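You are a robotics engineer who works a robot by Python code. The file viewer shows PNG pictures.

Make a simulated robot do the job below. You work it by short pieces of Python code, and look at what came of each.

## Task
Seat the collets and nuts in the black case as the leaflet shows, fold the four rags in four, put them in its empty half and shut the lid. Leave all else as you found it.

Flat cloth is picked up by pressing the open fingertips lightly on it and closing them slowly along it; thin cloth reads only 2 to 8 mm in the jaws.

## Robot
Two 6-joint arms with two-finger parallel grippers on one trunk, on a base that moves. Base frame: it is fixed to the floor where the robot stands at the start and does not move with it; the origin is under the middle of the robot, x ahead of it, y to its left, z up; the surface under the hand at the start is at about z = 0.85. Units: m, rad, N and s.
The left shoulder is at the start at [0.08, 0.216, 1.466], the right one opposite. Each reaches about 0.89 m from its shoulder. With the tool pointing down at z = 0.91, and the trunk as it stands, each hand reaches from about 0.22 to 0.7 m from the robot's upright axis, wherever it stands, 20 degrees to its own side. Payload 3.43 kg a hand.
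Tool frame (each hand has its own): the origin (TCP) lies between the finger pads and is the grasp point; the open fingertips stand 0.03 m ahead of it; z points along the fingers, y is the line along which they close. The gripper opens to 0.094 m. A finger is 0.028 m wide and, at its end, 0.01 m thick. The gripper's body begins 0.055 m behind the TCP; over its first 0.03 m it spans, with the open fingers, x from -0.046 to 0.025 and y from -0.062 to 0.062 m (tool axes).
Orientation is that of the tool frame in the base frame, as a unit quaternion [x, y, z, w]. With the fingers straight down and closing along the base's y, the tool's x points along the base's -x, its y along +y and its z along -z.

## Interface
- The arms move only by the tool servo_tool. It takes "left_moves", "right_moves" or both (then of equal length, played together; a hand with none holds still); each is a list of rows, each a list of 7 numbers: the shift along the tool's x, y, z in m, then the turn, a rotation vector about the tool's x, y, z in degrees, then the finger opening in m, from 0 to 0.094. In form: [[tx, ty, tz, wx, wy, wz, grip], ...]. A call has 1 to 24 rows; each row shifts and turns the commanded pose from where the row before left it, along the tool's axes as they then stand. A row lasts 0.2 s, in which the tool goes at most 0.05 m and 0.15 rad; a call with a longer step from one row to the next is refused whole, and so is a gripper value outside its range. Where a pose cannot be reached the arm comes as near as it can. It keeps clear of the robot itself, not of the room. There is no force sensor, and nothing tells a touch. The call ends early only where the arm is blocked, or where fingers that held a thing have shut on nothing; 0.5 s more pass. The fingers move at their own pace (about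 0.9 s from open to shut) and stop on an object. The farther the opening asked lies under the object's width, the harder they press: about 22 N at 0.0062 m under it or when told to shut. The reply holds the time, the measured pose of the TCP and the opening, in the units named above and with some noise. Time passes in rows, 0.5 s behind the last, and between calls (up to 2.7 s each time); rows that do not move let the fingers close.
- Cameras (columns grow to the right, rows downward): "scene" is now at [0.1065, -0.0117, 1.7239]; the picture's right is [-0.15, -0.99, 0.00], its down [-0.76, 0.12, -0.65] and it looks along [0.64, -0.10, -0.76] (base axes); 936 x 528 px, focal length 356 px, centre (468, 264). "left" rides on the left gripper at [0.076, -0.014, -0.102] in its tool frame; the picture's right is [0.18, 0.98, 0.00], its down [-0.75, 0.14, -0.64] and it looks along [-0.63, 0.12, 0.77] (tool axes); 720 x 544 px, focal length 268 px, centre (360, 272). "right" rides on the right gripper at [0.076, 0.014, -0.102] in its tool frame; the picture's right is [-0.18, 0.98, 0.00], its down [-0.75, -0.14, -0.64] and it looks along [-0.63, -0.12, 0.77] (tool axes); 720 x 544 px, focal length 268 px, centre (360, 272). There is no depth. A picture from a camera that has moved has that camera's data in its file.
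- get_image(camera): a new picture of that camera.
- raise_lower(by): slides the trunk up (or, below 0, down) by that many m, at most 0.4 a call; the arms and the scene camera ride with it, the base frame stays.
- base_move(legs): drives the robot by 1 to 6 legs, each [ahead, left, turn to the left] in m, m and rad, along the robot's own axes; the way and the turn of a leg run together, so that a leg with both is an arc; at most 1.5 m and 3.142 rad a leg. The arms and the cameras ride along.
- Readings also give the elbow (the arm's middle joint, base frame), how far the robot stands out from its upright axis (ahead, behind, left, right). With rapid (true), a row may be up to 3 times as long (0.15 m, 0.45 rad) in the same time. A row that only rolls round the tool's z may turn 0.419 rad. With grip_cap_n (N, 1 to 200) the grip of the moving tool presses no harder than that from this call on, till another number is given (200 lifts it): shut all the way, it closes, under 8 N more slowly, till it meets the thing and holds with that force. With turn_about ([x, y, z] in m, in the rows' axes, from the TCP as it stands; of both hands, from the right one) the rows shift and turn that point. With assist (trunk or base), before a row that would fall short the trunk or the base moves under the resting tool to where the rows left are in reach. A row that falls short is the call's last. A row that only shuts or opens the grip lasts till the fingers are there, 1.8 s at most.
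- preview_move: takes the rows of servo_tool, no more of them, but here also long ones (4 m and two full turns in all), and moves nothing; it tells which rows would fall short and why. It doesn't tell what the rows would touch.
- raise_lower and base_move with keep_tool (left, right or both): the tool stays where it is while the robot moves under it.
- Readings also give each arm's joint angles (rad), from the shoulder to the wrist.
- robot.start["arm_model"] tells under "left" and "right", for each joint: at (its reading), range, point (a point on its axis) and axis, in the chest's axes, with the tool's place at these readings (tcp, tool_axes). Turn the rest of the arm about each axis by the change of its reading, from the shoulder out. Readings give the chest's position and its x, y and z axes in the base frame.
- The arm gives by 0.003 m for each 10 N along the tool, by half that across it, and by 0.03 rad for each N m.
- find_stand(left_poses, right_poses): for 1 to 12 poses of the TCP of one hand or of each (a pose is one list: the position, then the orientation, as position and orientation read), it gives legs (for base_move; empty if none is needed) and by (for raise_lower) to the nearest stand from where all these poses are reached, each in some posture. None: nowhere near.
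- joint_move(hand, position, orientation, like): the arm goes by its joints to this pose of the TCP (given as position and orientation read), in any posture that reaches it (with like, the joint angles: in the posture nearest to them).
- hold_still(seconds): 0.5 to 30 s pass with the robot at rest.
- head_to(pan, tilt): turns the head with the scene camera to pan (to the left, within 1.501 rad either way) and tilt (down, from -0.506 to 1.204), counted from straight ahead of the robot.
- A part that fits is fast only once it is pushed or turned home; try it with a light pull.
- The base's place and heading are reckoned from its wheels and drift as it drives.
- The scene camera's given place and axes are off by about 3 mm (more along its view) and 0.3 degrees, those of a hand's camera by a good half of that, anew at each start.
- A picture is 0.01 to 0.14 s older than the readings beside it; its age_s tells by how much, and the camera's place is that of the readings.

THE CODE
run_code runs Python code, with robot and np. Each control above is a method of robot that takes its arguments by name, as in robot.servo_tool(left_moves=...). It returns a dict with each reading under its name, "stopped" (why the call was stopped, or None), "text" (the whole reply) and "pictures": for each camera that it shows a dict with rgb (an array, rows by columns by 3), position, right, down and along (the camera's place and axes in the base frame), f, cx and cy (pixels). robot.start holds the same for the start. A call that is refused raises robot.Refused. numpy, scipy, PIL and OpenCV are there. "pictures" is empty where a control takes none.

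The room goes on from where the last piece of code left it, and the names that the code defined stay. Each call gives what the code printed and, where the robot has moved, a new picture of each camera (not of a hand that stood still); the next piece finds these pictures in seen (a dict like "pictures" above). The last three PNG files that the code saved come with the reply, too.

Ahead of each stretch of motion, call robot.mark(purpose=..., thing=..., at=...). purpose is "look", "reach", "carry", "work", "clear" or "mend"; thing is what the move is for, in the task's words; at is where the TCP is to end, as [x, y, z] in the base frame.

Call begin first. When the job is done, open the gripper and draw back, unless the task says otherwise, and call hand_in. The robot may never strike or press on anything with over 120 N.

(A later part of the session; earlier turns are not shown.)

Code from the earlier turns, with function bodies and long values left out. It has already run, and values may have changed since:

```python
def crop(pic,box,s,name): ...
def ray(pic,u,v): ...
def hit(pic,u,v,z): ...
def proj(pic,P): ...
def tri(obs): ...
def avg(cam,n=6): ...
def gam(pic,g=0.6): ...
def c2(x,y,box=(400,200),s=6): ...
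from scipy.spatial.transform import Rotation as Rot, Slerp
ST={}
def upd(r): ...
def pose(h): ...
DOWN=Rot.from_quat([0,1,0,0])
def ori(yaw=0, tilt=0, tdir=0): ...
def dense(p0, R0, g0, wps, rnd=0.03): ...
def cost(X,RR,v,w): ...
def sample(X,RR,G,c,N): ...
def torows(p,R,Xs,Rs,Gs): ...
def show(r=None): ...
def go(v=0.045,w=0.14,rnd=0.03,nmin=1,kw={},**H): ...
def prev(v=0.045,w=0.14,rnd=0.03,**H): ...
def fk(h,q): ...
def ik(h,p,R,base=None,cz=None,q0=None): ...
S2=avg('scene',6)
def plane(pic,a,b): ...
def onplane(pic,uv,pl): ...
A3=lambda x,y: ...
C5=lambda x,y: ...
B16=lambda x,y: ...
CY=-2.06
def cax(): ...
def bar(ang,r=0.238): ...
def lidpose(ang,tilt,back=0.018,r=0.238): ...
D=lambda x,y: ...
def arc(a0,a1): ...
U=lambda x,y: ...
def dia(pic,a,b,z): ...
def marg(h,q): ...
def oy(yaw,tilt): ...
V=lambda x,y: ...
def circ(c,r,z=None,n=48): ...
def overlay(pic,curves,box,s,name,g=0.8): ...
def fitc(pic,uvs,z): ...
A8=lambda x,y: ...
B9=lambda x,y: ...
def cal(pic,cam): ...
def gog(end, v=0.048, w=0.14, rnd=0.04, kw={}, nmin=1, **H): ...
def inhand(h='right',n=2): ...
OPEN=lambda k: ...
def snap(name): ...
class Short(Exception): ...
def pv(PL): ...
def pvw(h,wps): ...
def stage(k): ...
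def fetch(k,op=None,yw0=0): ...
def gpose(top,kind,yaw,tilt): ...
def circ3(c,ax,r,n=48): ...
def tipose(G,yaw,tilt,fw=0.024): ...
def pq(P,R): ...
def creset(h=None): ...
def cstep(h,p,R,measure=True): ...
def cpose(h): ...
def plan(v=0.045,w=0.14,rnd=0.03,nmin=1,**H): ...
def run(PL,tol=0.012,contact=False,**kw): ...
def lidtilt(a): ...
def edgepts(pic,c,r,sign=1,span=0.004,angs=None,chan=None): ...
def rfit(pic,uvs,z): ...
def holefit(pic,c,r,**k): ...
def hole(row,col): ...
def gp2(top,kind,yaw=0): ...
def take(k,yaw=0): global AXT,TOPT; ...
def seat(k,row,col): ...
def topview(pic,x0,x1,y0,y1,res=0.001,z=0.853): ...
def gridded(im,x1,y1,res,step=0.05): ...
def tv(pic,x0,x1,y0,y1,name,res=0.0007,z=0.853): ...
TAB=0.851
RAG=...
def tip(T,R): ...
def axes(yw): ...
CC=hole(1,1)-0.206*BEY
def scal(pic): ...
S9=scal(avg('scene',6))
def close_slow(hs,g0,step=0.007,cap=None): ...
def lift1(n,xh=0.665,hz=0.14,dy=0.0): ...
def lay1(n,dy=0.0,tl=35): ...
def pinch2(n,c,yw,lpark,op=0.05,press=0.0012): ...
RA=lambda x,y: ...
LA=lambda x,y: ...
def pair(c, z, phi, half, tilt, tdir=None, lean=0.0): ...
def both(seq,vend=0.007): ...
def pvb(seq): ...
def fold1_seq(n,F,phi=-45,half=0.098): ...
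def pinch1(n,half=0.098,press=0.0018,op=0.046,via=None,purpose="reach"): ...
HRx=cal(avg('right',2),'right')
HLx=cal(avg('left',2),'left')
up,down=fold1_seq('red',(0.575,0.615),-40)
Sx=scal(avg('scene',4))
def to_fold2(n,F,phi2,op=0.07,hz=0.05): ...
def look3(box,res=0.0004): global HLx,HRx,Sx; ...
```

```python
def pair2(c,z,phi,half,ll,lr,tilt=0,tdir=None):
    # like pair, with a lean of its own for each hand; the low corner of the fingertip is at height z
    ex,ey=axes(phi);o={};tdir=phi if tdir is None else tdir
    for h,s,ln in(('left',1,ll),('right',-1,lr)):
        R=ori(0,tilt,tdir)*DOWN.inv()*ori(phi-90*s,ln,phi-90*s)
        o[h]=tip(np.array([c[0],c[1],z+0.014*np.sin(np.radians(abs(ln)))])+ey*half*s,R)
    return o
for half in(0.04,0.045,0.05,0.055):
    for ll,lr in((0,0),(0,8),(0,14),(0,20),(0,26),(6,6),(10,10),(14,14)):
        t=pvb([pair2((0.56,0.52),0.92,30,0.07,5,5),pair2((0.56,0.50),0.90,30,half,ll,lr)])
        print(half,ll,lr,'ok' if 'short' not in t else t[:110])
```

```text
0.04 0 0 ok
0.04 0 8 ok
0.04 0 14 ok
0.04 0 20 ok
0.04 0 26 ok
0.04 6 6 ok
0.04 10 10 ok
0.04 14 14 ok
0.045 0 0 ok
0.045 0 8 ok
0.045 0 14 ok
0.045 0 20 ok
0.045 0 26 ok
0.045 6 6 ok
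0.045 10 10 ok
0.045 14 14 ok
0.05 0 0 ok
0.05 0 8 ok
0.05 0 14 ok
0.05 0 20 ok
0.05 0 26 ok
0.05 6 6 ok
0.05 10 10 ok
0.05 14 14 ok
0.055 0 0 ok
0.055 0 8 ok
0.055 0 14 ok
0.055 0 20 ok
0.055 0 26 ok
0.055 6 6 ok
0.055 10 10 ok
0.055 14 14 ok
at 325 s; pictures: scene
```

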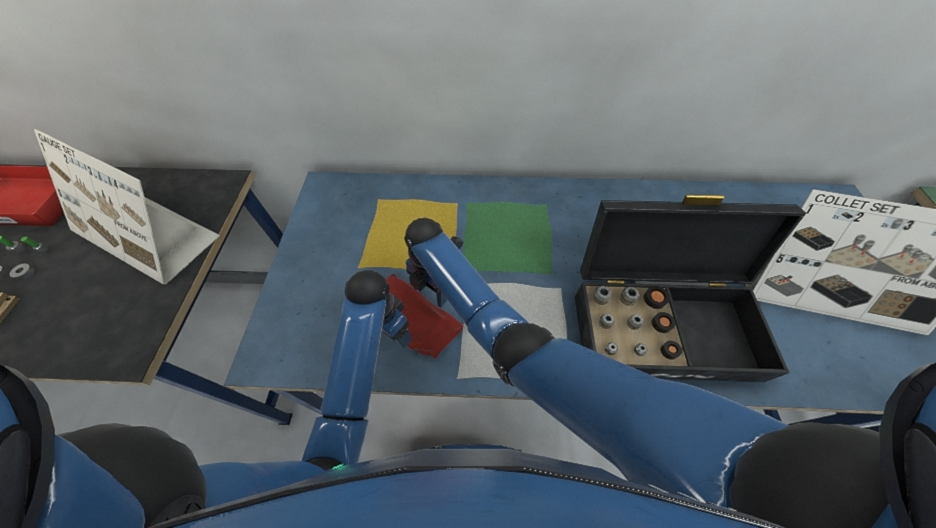

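```python
def boxlines(P,R,x0,x1,y0,y1,z0,z1):
    c=lambda i,j,k:P+R.apply([(x0,x1)[i],(y0,y1)[j],(z0,z1)[k]])
    return [np.array([c(0,0,k),c(1,0,k),c(1,1,k),c(0,1,k),c(0,0,k)]) for k in(0,1)]
P0=np.array([0.8195,-0.1997,1.2605]);R0=ori(90,35,0)
overlay(scal(S2),boxlines(P0,R0,-0.046,0.025,-0.062,0.062,-0.055,-0.085)+boxlines(P0,R0,-0.046,0.0,-0.018,0.018,-0.085,-0.125),(520,80,650,210),8,'a.png',0.6)
S9b=S9;Pl=np.array([0.5623,0.7435,1.0252]);Rl=ori(-92,12,0)
overlay(S9,boxlines(Pl,Rl,-0.046,0.025,-0.062,0.062,-0.055,-0.085)+boxlines(Pl,Rl,-0.046,0.0,-0.018,0.018,-0.085,-0.125),(250,240,370,350),8,'b.png',0.6)
```

```text
at 325 s; pictures: a.png, b.png
```

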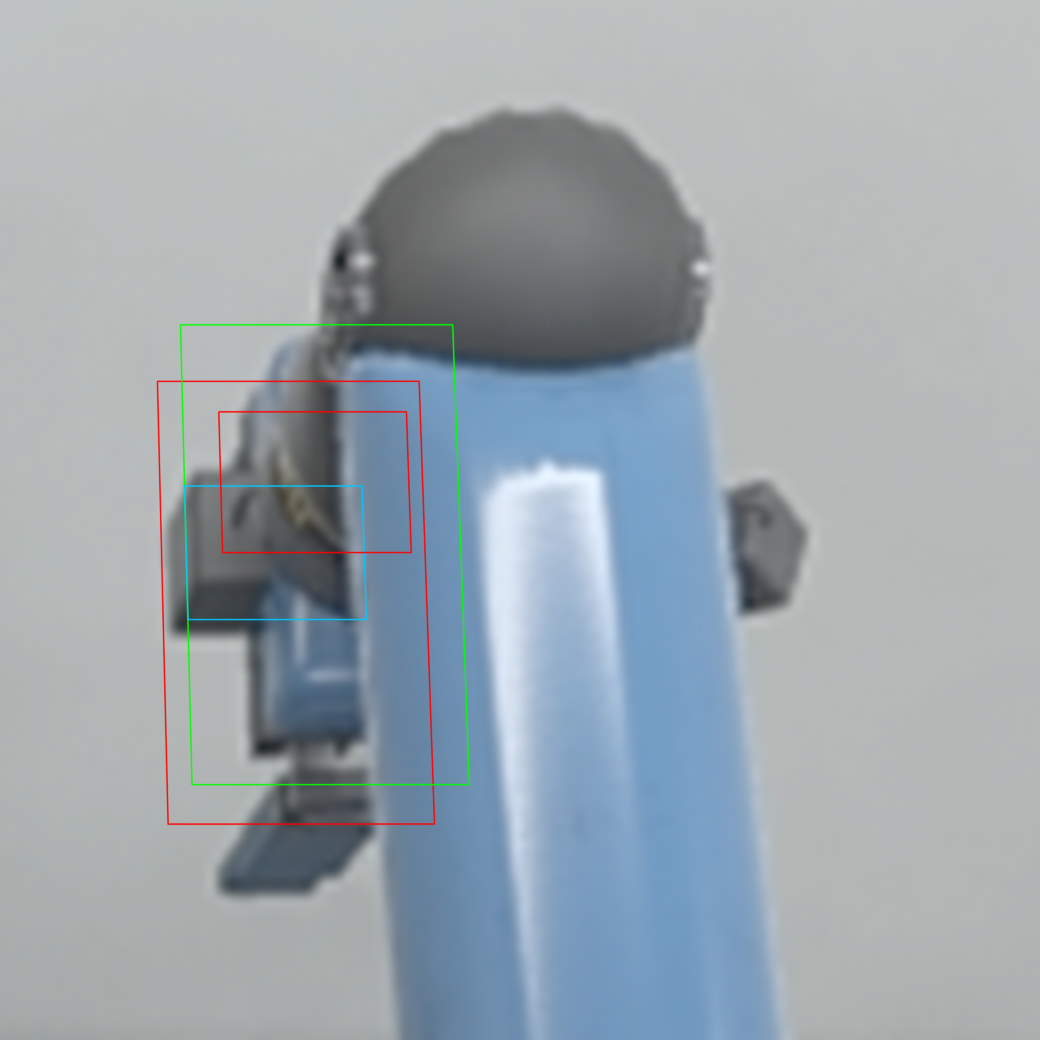

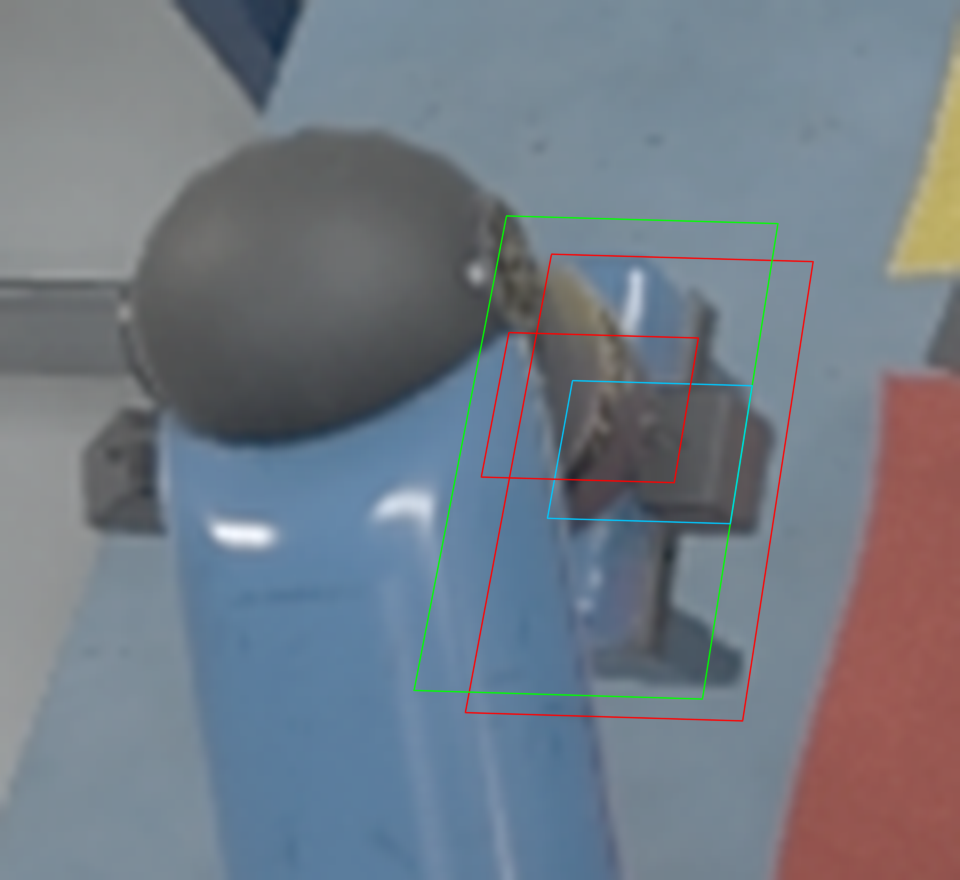

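```python
robot.mark(purpose="reach",thing="red rag",at=[0.636,0.57,0.88])
upd(robot.base_move(legs=[[0.01,0.04,0.0]]));creset()
F2=np.array([0.600,0.596]);PHI2=54.2
G=pair2(F2,TAB-0.0012,PHI2,0.045,3,10)
H={h:[(G[h][0]+[0,0,0.03],G[h][1],0.066),(*G[h],0.066,0.004)] for h in G}
go(**H,kw=dict(contact=True));print('press',{h:pose(h)[0]-G[h][0] for h in G})
robot.mark(purpose="work",thing="red rag",at=list(map(float,G['right'][0])))
close_slow(('left','right'),0.066);show()
```

```text
press {'left': array([-0.0012, -0.0045,  0.0024]), 'right': array([-0.0013, -0.0041,  0.0023])}
closed [0.0046, 0.004] None
left [0.561  0.6184 0.8829] z [ 0.047 -0.024 -0.999] y [0.582 0.813 0.008] w 0.0046 q [-0.209, 0.002, 0.0, 1.635, 0.012, -1.587, -0.408]
right [0.6394 0.5624 0.884 ] z [-0.139  0.108 -0.984] y [-0.587 -0.81  -0.006] w 0.004 q [-0.532, 0.614, 0.0, 0.738, 0.166, -1.421, -2.018]
t 338.6 base [0.1234, 0.4863, -0.006] chest [0.121, 0.4834, 1.4655] stopped None
at 339 s; pictures: scene, right, left
```

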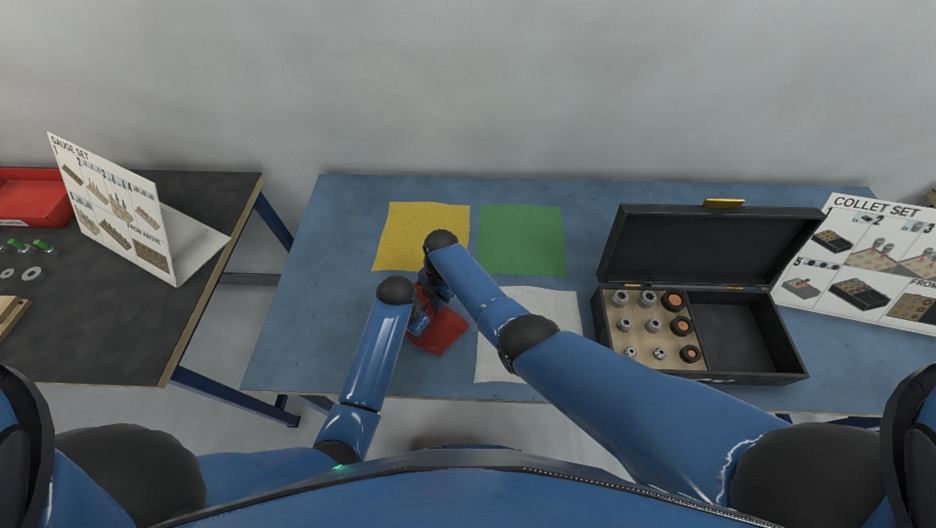

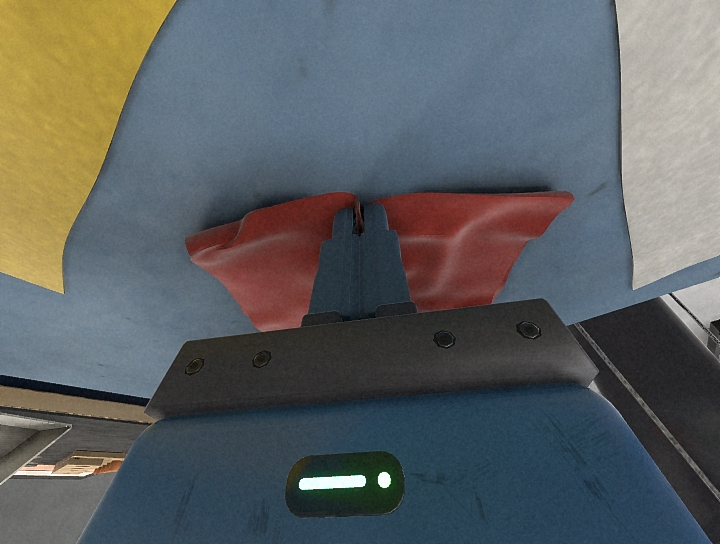

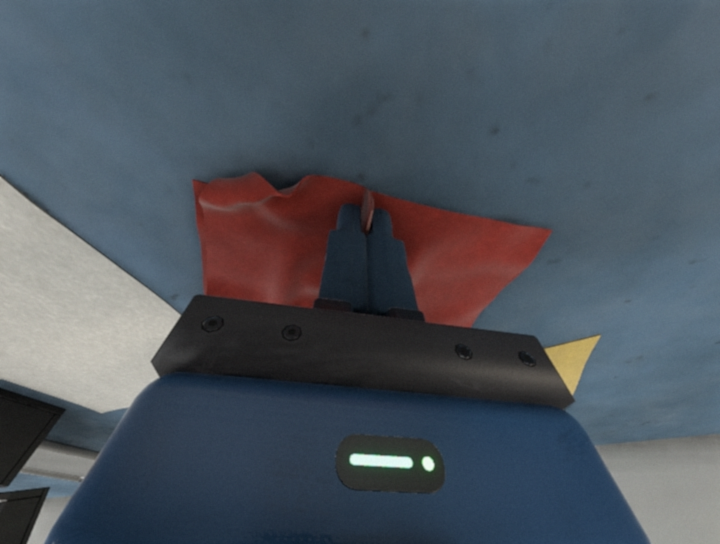

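```python
creset()
def tips():
    o={}
    for h in('left','right'): P,R=cpose(h);o[h]=P+R.apply([0,0,0.03])
    return o
T=tips();F2=0.5*(T['left']+T['right'])[:2];d=T['left']-T['right'];HALF2=np.linalg.norm(d[:2])/2;print(F2,HALF2)
go(**both([pair2(F2,TAB+0.055,PHI2,HALF2,4,10)],0.01),v=0.02)
HRx=cal(avg('right',2),'right');HLx=cal(avg('left',2),'left')
crop(gam(HLx,0.7),(180,100,560,330),3,'a.png');crop(gam(HRx,0.7),(180,100,560,330),3,'b.png')
```

```text
[0.5988 0.5917] 0.04475974802027002
at 340 s; pictures: scene, right, left, a.png, b.png
```

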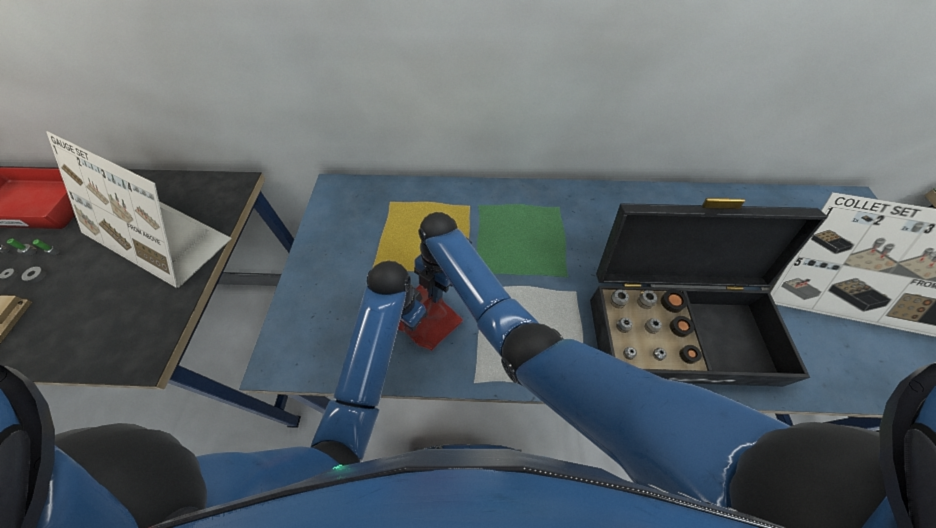

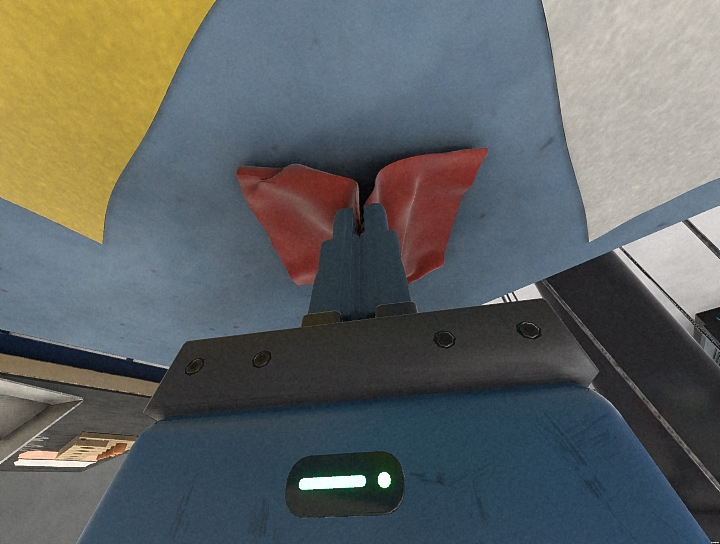

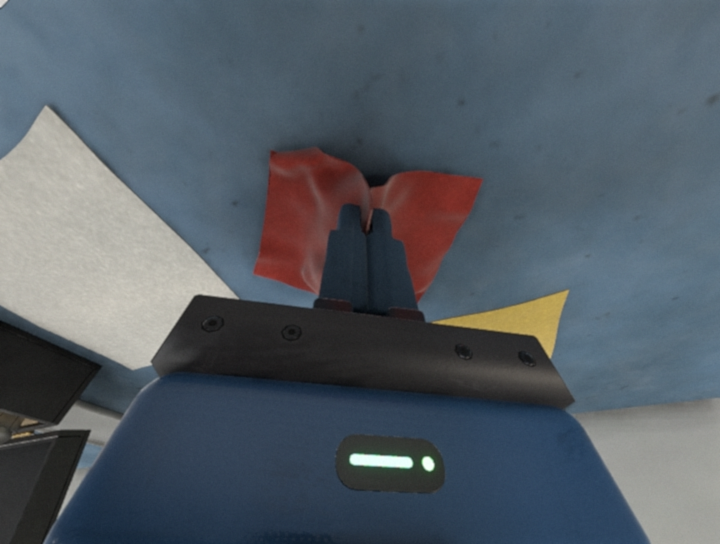

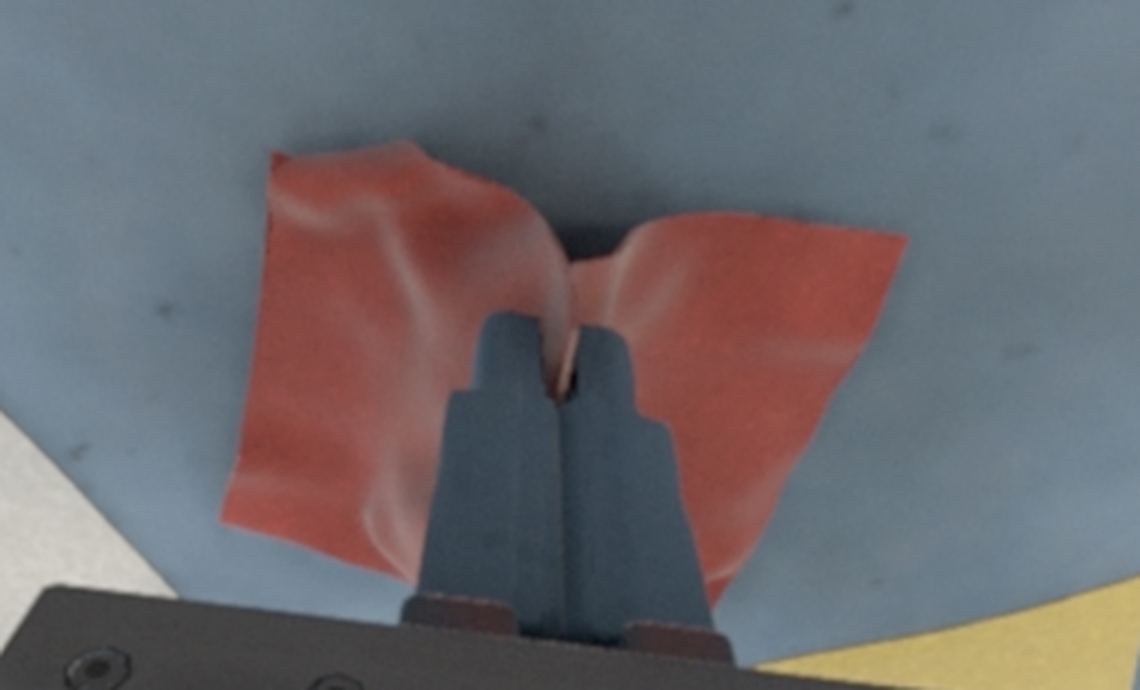

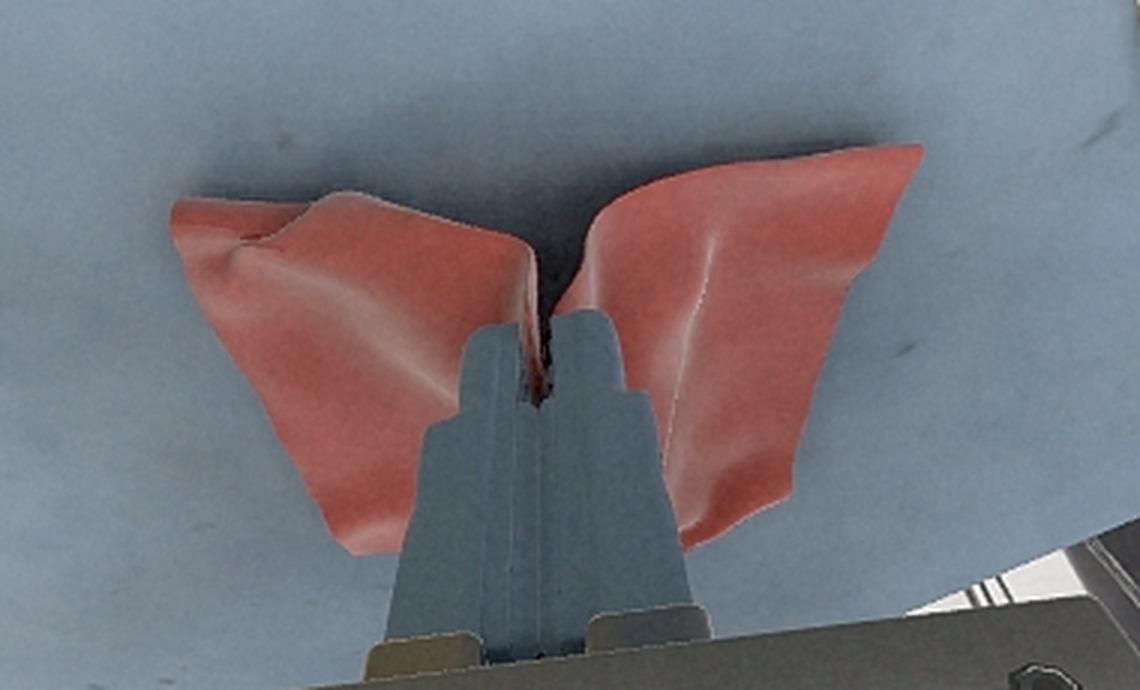

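```python
import inspect
show()
```

```text
left [0.5616 0.6204 0.9357] z [ 0.05  -0.041 -0.998] y [ 0.591  0.806 -0.004] w 0.0046 q [-0.194, 0.003, 0.0, 1.799, 0.031, -1.747, -0.426]
right [0.64   0.5634 0.9366] z [-0.146  0.099 -0.984] y [-0.579 -0.815  0.004] w 0.004 q [-0.536, 0.572, 0.0, 0.983, 0.161, -1.63, -1.988]
t 340.4 base [0.1234, 0.4863, -0.006] chest [0.1218, 0.4838, 1.4655] stopped None
at 340 s; pictures: none, as the robot has not moved
```

```python
from PIL import Image
for cam in ['scene','left','right']:
    p=robot.get_image(camera=cam)['pictures'][cam]
    Image.fromarray(p['rgb']).save(cam+'_now.png')
```

```text
at 340 s; pictures: scene_now.png, left_now.png, right_now.png
```

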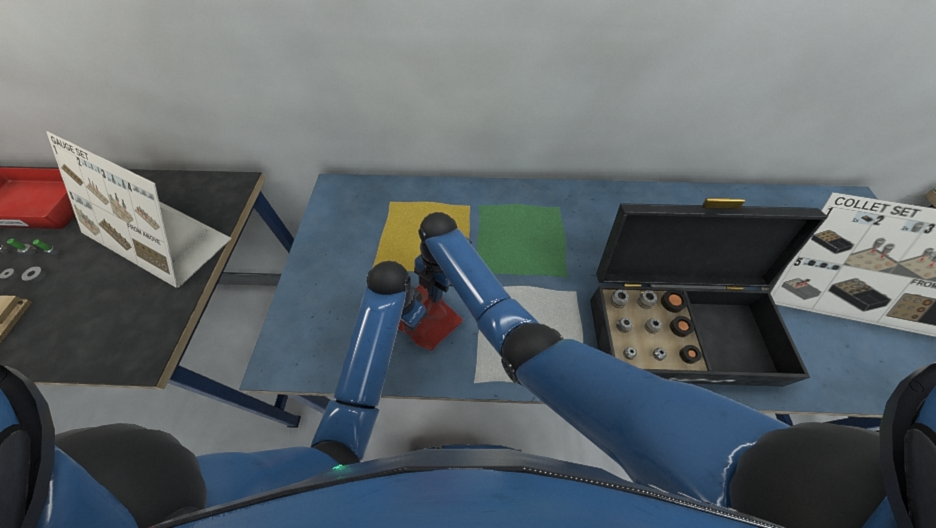

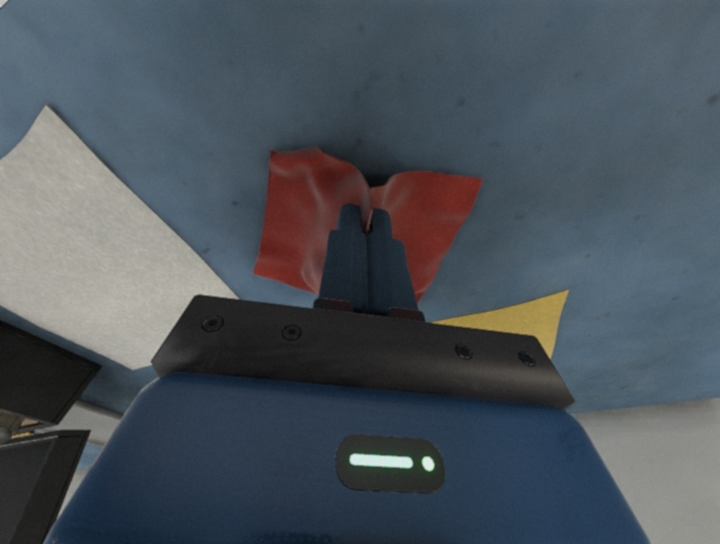

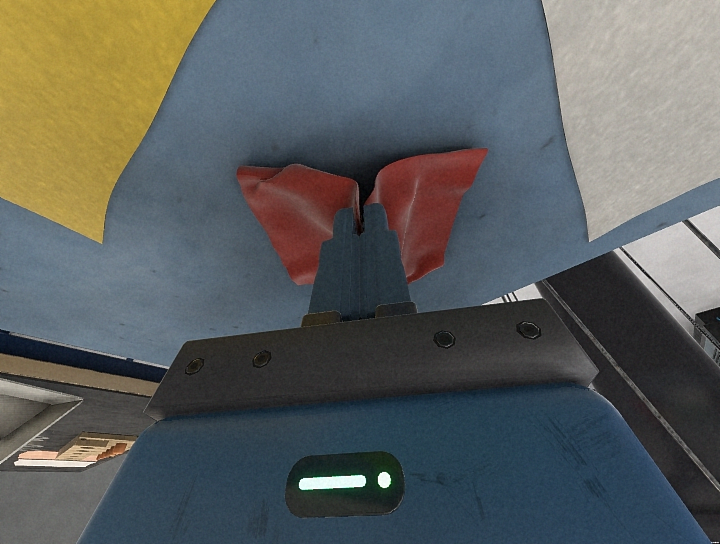

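```python
print(F2,PHI2,HALF2,CC,CY)
def chk(seq,base=None,cz=None,q=None,verbose=False):
    out=[]
    q={h:np.array(ST[h+'_joint angles']) for h in('left','right')} if q is None else dict(q)
    for s in seq:
        row=[]
        for h in s:
            qq,e,el=ik(h,s[h][0],s[h][1],base,cz,q[h]);q[h]=qq
            row.append((round(marg(h,qq),2),round(e,3)))
            if verbose: print(h,np.round(qq,2),np.round(el,3))
        out.append(row)
    return out,q
lift=[pair2(F2,TAB+0.115,PHI2-3,HALF2,4,10),pair2([0.60,0.55],1.03,28,HALF2,4,10,14,10),pair2([0.61,0.40],1.09,CY,HALF2,4,10,28,CY)]
for cz in(1.4655,1.50):
    o,q=chk(lift,cz=cz);print(cz,o)
ex,ey=axes(CY)
def lay(zf,tl=20,c=None,ll=4,lr=10,half=None):
    c=np.array(CC[:2] if c is None else c);u=ex[:2];half=HALF2 if half is None else half
    return [pair2(c+u*d,z,CY,half,ll,lr,t,CY) for d,z,t in((0.06,1.09,28),(0.065,zf+0.115,12),(0.04,zf+0.08,12),(0.0,zf+0.045,16),(-0.04,zf+0.015,tl))]
for by in(-0.15,-0.05,0.05,0.12):
  for bx in(0.08,0.12):
    o,_=chk(lay(0.857),base=[bx,by,0],cz=1.4655,q=q);print(bx,by,o)
```

```text
[0.5988 0.5917] 54.2 0.04475974802027002 [ 0.5357 -0.1526  0.9245] -2.06
1.4655 [[(np.float64(0.08), np.float64(0.0)), (np.float64(0.18), np.float64(0.0))], [(np.float64(0.09), np.float64(0.0)), (np.float64(0.13), np.float64(0.0))], [(np.float64(0.18), np.float64(0.0)), (np.float64(0.19), np.float64(0.0))]]
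1.5 [[(np.float64(0.18), np.float64(0.0)), (np.float64(0.28), np.float64(0.0))], [(np.float64(0.2), np.float64(0.0)), (np.float64(0.23), np.float64(0.0))], [(np.float64(0.28), np.float64(0.0)), (np.float64(0.31), np.float64(0.0))]]
0.08 -0.15 [[(np.float64(0.19), np.float64(0.0)), (np.float64(0.22), np.float64(0.0))], [(np.float64(0.28), np.float64(0.0)), (np.float64(0.31), np.float64(0.0))], [(np.float64(0.37), np.float64(0.0)), (np.float64(0.4), np.float64(0.0))], [(np.float64(0.52), np.float64(0.0)), (np.float64(0.57), np.float64(0.0))], [(np.float64(0.69), np.float64(0.0)), (np.float64(0.72), np.float64(0.0))]]
0.12 -0.15 [[(np.float64(0.16), np.float64(0.0)), (np.float64(0.19), np.float64(0.0))], [(np.float64(0.25), np.float64(0.0)), (np.float64(0.28), np.float64(0.0))], [(np.float64(0.34), np.float64(0.0)), (np.float64(0.38), np.float64(0.0))], [(np.float64(0.52), np.float64(0.0)), (np.float64(0.57), np.float64(0.0))], [(np.float64(0.67), np.float64(0.0)), (np.float64(0.64), np.float64(0.0))]]
0.08 -0.05 [[(np.float64(0.22), np.float64(0.0)), (np.float64(0.19), np.float64(0.0))], [(np.float64(0.33), np.float64(0.0)), (np.float64(0.26), np.float64(0.0))], [(np.float64(0.41), np.float64(0.0)), (np.float64(0.36), np.float64(0.0))], [(np.float64(0.53), np.float64(0.0)), (np.float64(0.54), np.float64(0.0))], [(np.float64(0.66), np.float64(0.0)), (np.float64(0.65), np.float64(0.0))]]
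0.12 -0.05 [[(np.float64(0.17), np.float64(0.0)), (np.float64(0.18), np.float64(0.0))], [(np.float64(0.29), np.float64(0.0)), (np.float64(0.24), np.float64(0.0))], [(np.float64(0.37), np.float64(0.0)), (np.float64(0.35), np.float64(0.0))], [(np.float64(0.51), np.float64(0.0)), (np.float64(0.55), np.float64(0.0))], [(np.float64(0.64), np.float64(0.0)), (np.float64(0.57), np.float64(0.0))]]
0.08 0.05 [[(np.float64(0.28), np.float64(0.0)), (np.float64(0.16), np.float64(0.0))], [(np.float64(0.43), np.float64(0.0)), (np.float64(0.23), np.float64(0.0))], [(np.float64(0.49), np.float64(0.0)), (np.float64(0.31), np.float64(0.0))], [(np.float64(0.59), np.float64(0.0)), (np.float64(0.48), np.float64(0.0))], [(np.float64(0.68), np.float64(0.0)), (np.float64(0.66), np.float64(0.0))]]
0.12 0.05 [[(np.float64(0.23), np.float64(0.0)), (np.float64(0.13), np.float64(0.0))], [(np.float64(0.37), np.float64(0.0)), (np.float64(0.2), np.float64(0.0))], [(np.float64(0.44), np.float64(0.0)), (np.float64(0.3), np.float64(0.0))], [(np.float64(0.54), np.float64(0.0)), (np.float64(0.48), np.float64(0.0))], [(np.float64(0.64), np.float64(0.0)), (np.float64(0.58), np.float64(0.0))]]
0.08 0.12 [[(np.float64(0.36), np.float64(0.0)), (np.float64(0.13), np.float64(0.0))], [(np.float64(0.55), np.float64(0.0)), (np.float64(0.21), np.float64(0.0))], [(np.float64(0.6), np.float64(0.0)), (np.float64(0.29), np.float64(0.0))], [(np.float64(0.67), np.float64(0.0)), (np.float64(0.44), np.float64(0.0))], [(np.float64(0.74), np.float64(0.0)), (np.float64(0.58), np.float64(0.0))]]
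0.12 0.12 [[(np.float64(0.29), np.float64(0.0)), (np.float64(0.09), np.float64(0.0))], [(np.float64(0.47), np.float64(0.0)), (np.float64(0.17), np.float64(0.0))], [(np.float64(0.53), np.float64(0.0)), (np.float64(0.26), np.float64(0.0))], [(np.float64(0.61), np.float64(0.0)), (np.float64(0.42), np.float64(0.0))], [(np.float64(0.69), np.float64(0.0)), (np.float64(0.57), np.float64(0.0))]]
at 340 s; pictures: none, as the robot has not moved
```

```python
lift=[pair2(F2,TAB+0.118,PHI2-3,HALF2,4,10),pair2([0.60,0.54],1.03,28,HALF2,4,10,16,10),pair2([0.60,0.36],1.09,CY,HALF2,4,10,28,CY)]
print(chk(lift)[0])
robot.mark(purpose="carry",thing="red rag",at=list(map(float,lift[-1]['right'][0])))
go(**both(lift,0.012),v=0.04,w=0.12);show()
```

```text
[[(np.float64(0.07), np.float64(0.0)), (np.float64(0.17), np.float64(0.0))], [(np.float64(0.12), np.float64(0.0)), (np.float64(0.15), np.float64(0.0))], [(np.float64(0.18), np.float64(0.0)), (np.float64(0.17), np.float64(0.0))]]
left [0.587  0.4084 1.1182] z [ 0.464 -0.091 -0.881] y [ 0.883 -0.028  0.468] w 0.0046 q [-0.749, 0.26, 0.0, 2.004, -0.262, -1.827, -0.99]
right [0.5842 0.311  1.1189] z [ 0.466  0.157 -0.871] y [-0.884  0.03  -0.467] w 0.0038 q [-0.045, -0.005, 0.0, 2.347, 0.141, -1.843, -1.466]
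t 343.5 base [0.1233, 0.4863, -0.004] chest [0.1217, 0.4835, 1.4655] stopped None
at 344 s; pictures: scene, right, left
```

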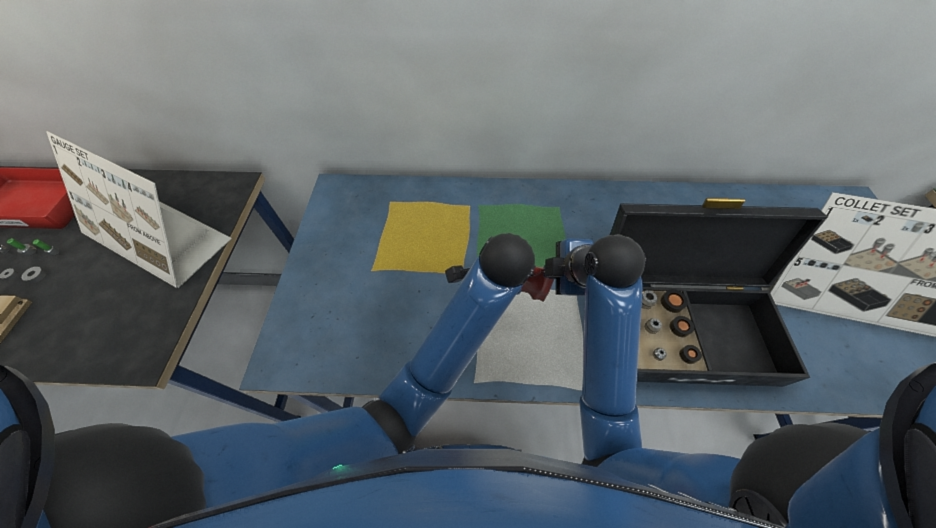

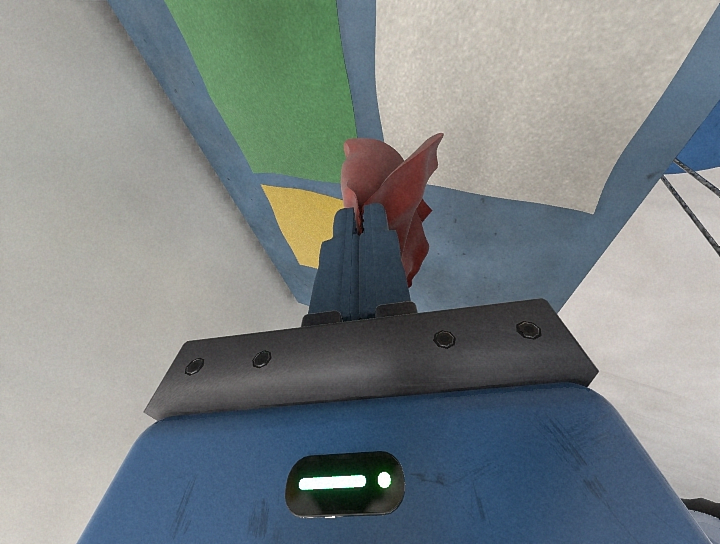

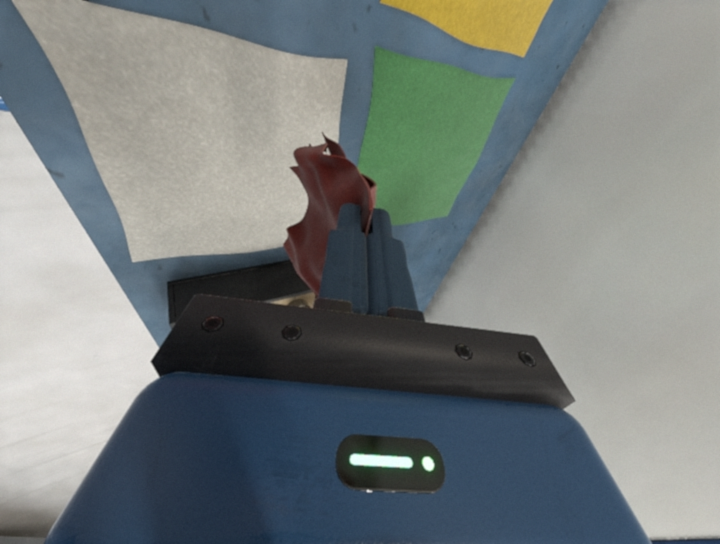

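```python
HRx=cal(avg('right',4),'right');HLx=cal(avg('left',4),'left');Sx=scal(avg('scene',4))
crop(HRx,(290,100,490,320),4,'a.png');crop(HLx,(240,100,440,320),4,'b.png');crop(Sx,(480,220,640,330),6,'c.png')
```

```text
at 344 s; pictures: a.png, b.png, c.png
```

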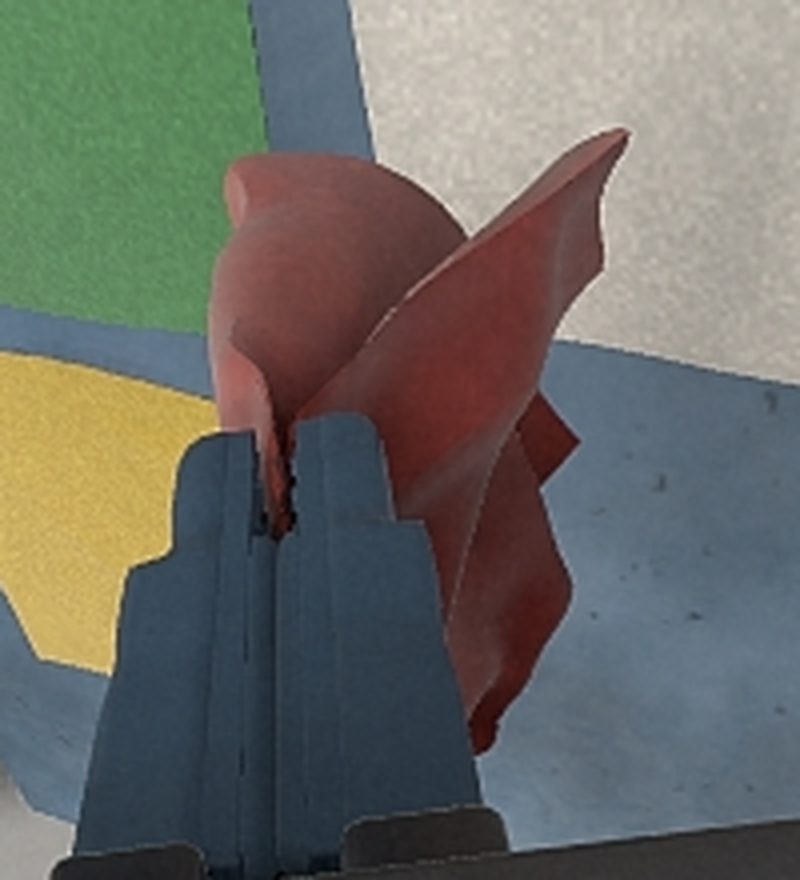

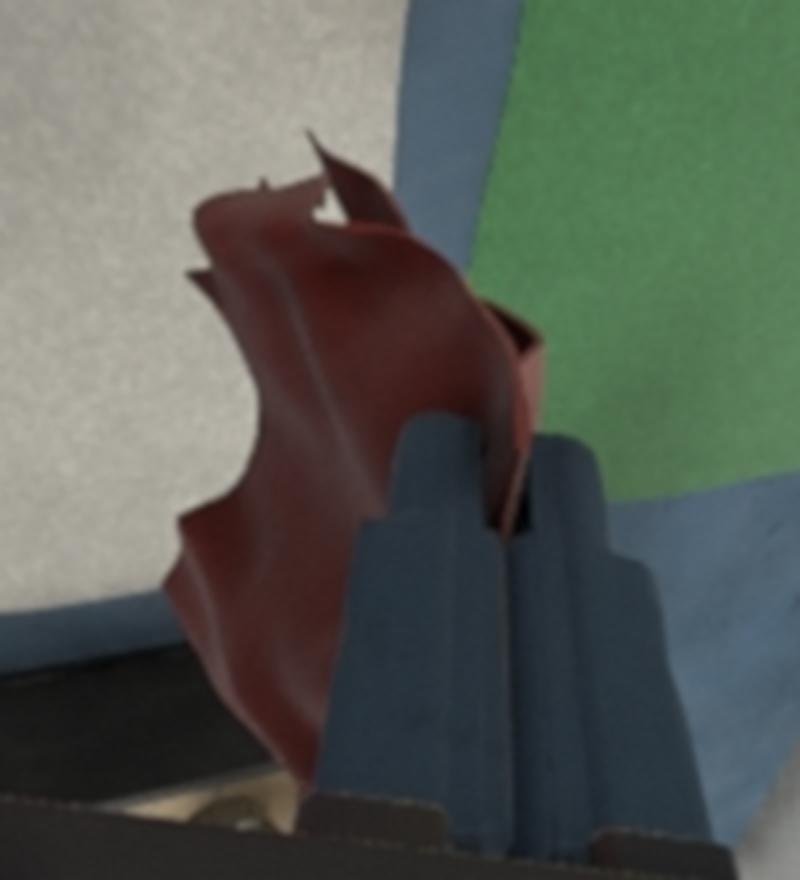

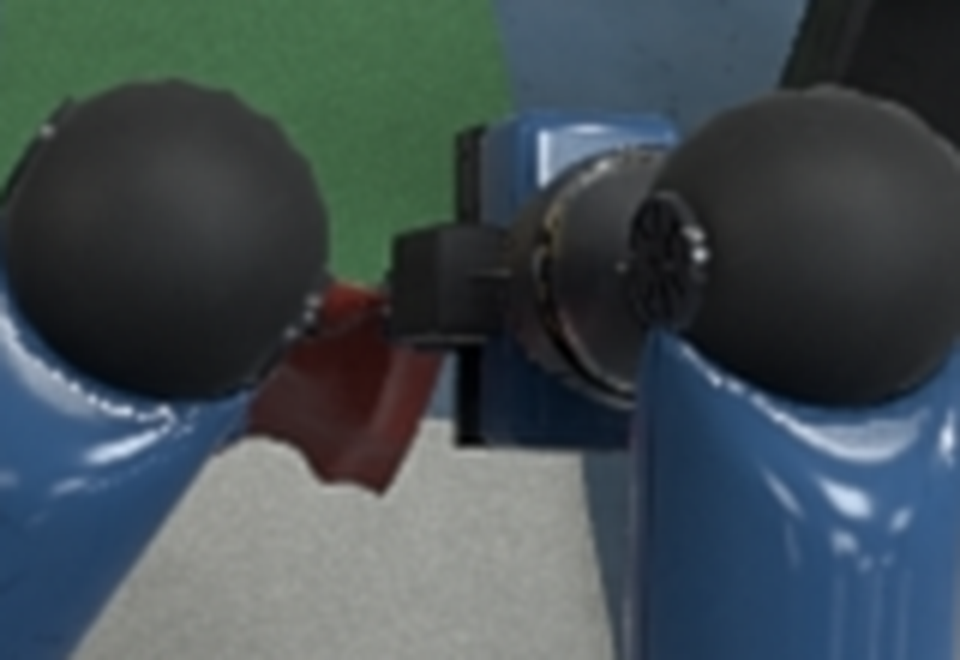

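```python
def drive(x,y,th=0.0,**kw):
    b=ST['robot x, y, heading'];d=Rot.from_euler('z',-b[2]).apply([x-b[0],y-b[1],0])
    r=upd(robot.base_move(legs=[[float(d[0]),float(d[1]),float(th-b[2])]],**kw));creset();print('base',ST['robot x, y, heading'],r['stopped']);return r
robot.mark(purpose="carry",thing="red rag",at=[0.58,-0.20,1.119])
drive(0.118,-0.025,0.0);show()
```

```text
base [0.1185, -0.0085, -0.005] None
left [ 0.5835 -0.0839  1.1175] z [ 0.463 -0.087 -0.882] y [ 0.884 -0.029  0.467] w 0.0046 q [-0.75, 0.262, 0.0, 1.998, -0.267, -1.829, -0.99]
right [ 0.5803 -0.1813  1.1188] z [ 0.465  0.155 -0.872] y [-0.884  0.03  -0.466] w 0.0038 q [-0.044, -0.005, 0.0, 2.347, 0.141, -1.845, -1.468]
t 348.4 base [0.1185, -0.0085, -0.005] chest [0.118, -0.0084, 1.4655] stopped None
at 348 s; pictures: scene, right, left
```

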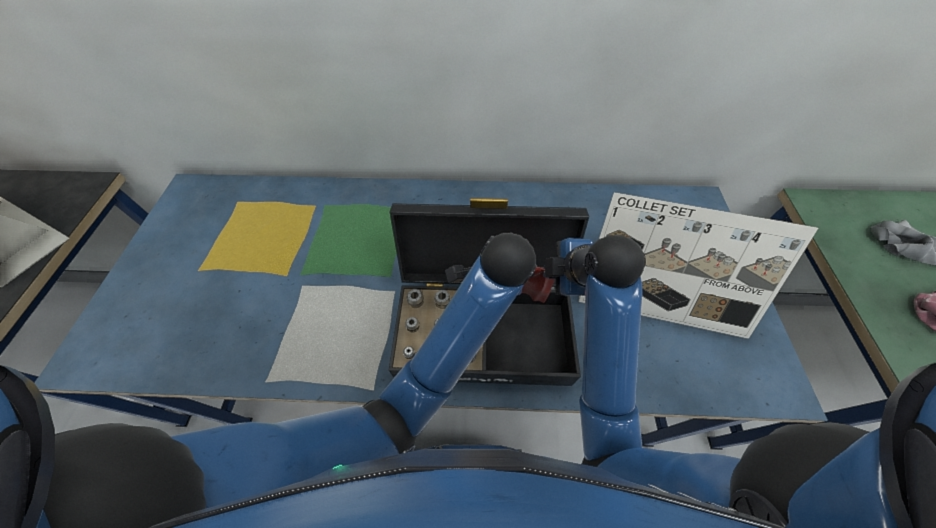

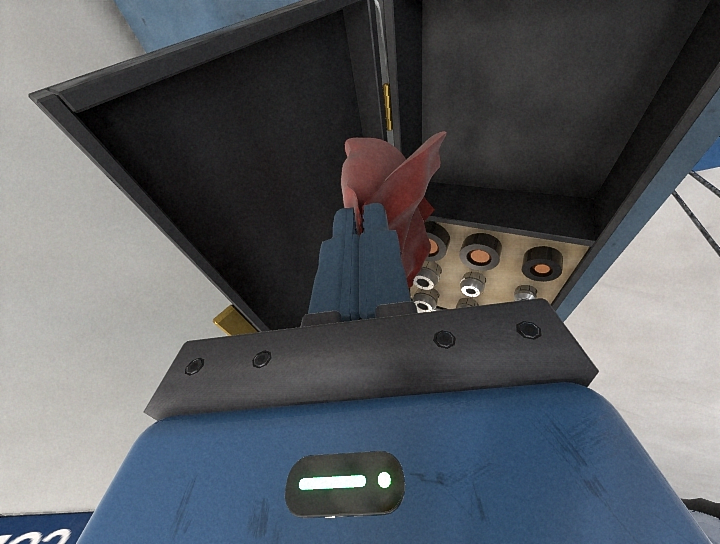

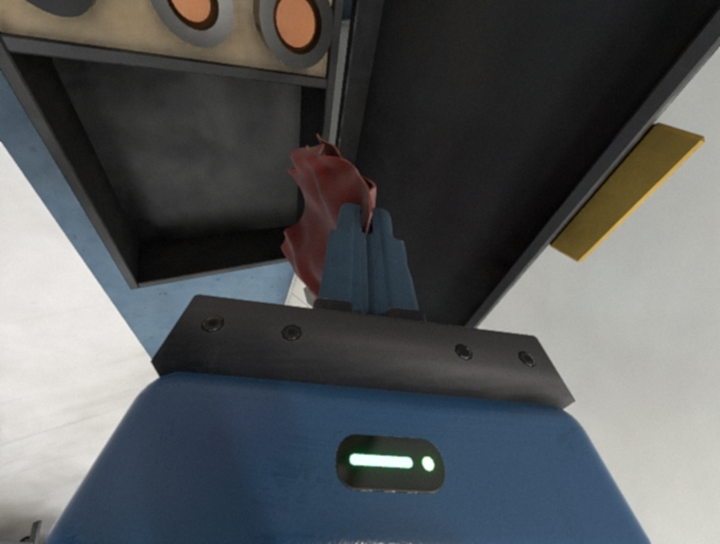

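```python
HRx=cal(avg('right',4),'right');HLx=cal(avg('left',4),'left');Sx=scal(avg('scene',4))
def bright(p,g=0.6):
    q=dict(p);q['rgb']=(255*(p['rgb']/255.)**g).astype(np.uint8);return q
box=(0.38,0.70,-0.32,0.04)
tv(bright(Sx),*box,'a.png',res=0.0004,z=0.931);tv(bright(HRx),*box,'b.png',res=0.0004,z=0.931);tv(bright(HLx),*box,'c.png',res=0.0004,z=0.931)
print(tips())
```

```text
{'left': array([ 0.5974, -0.0865,  1.091 ]), 'right': array([ 0.5942, -0.1766,  1.0926])}
at 348 s; pictures: a.png, b.png, c.png
```

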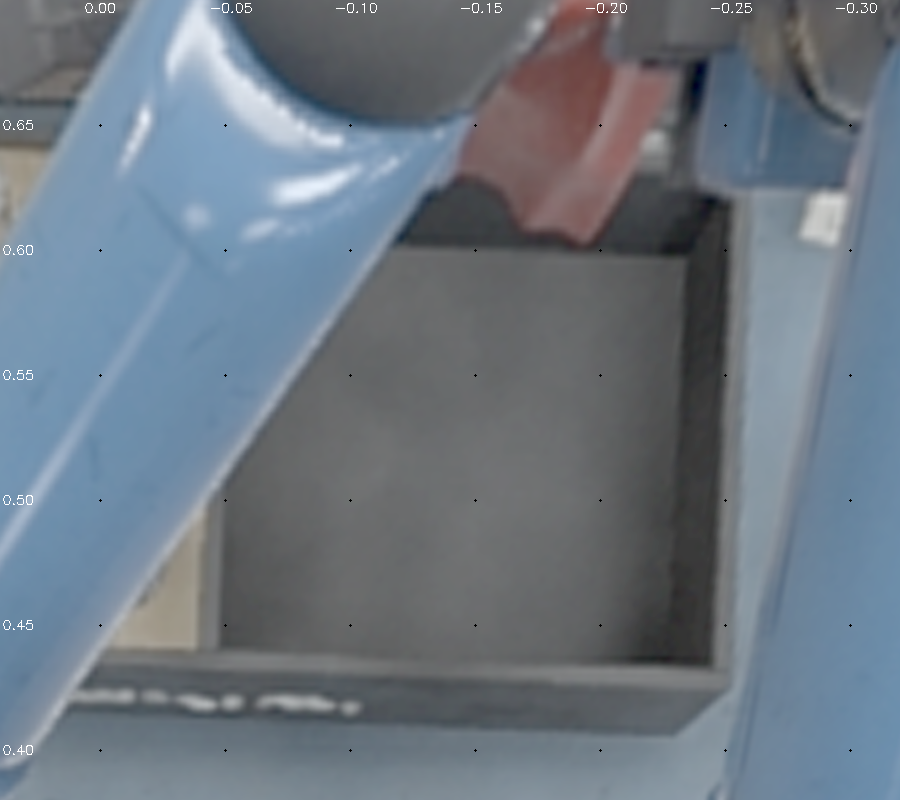

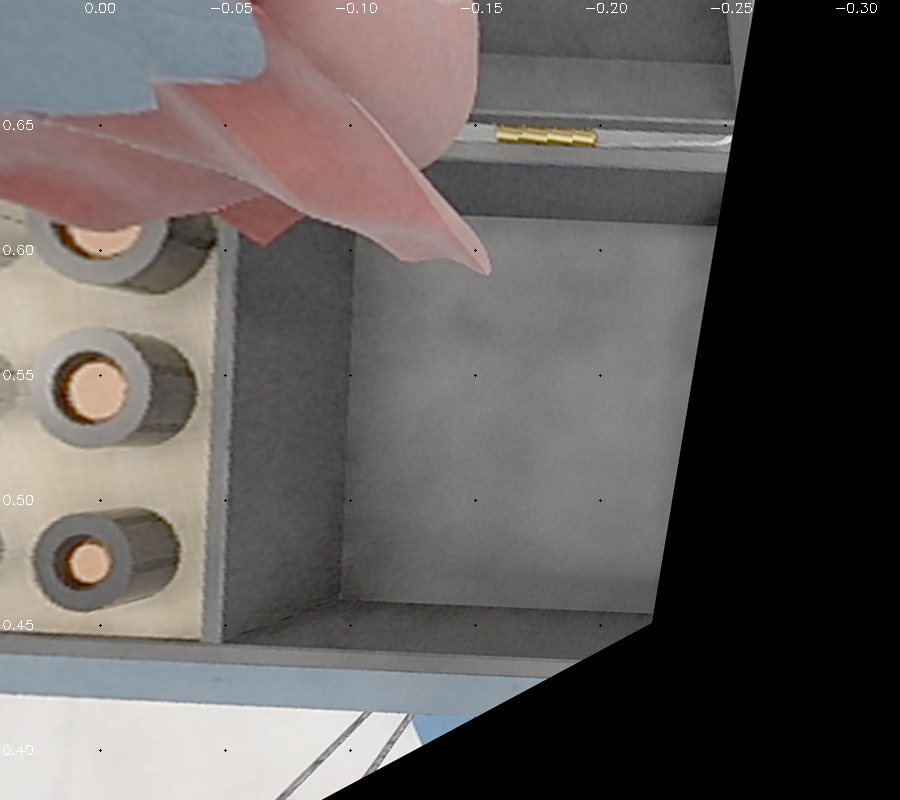

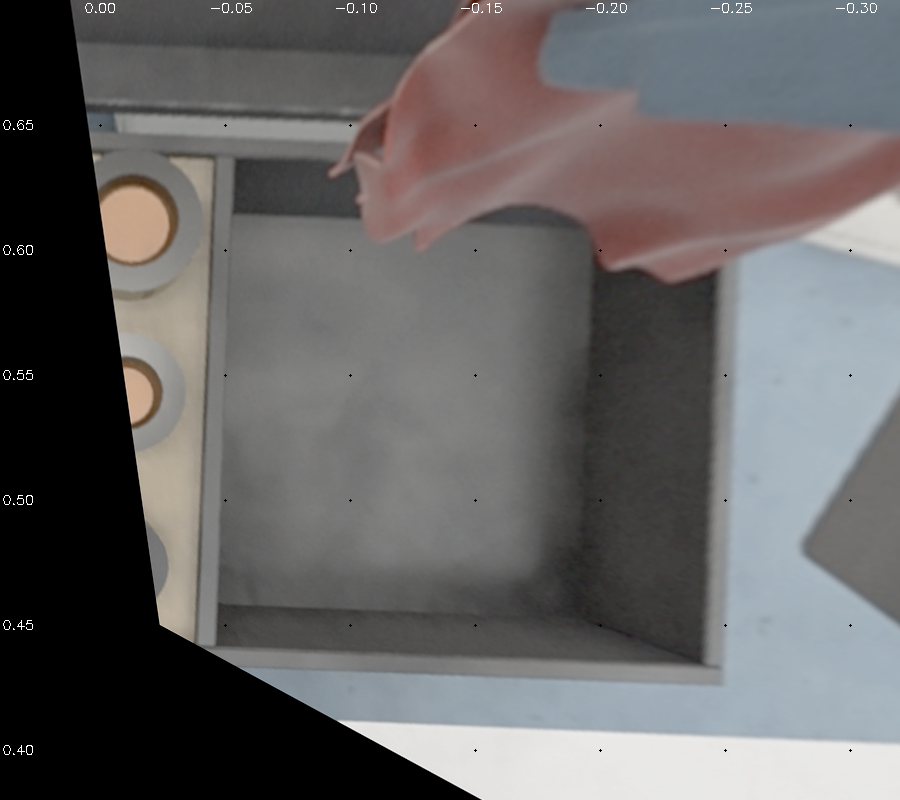

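```python
crop(bright(HRx),(290,100,490,320),4,'a.png');crop(bright(HLx),(240,100,440,320),4,'b.png');crop(bright(Sx),(480,220,640,330),6,'c.png')
```

```text
at 348 s; pictures: a.png, b.png, c.png
```

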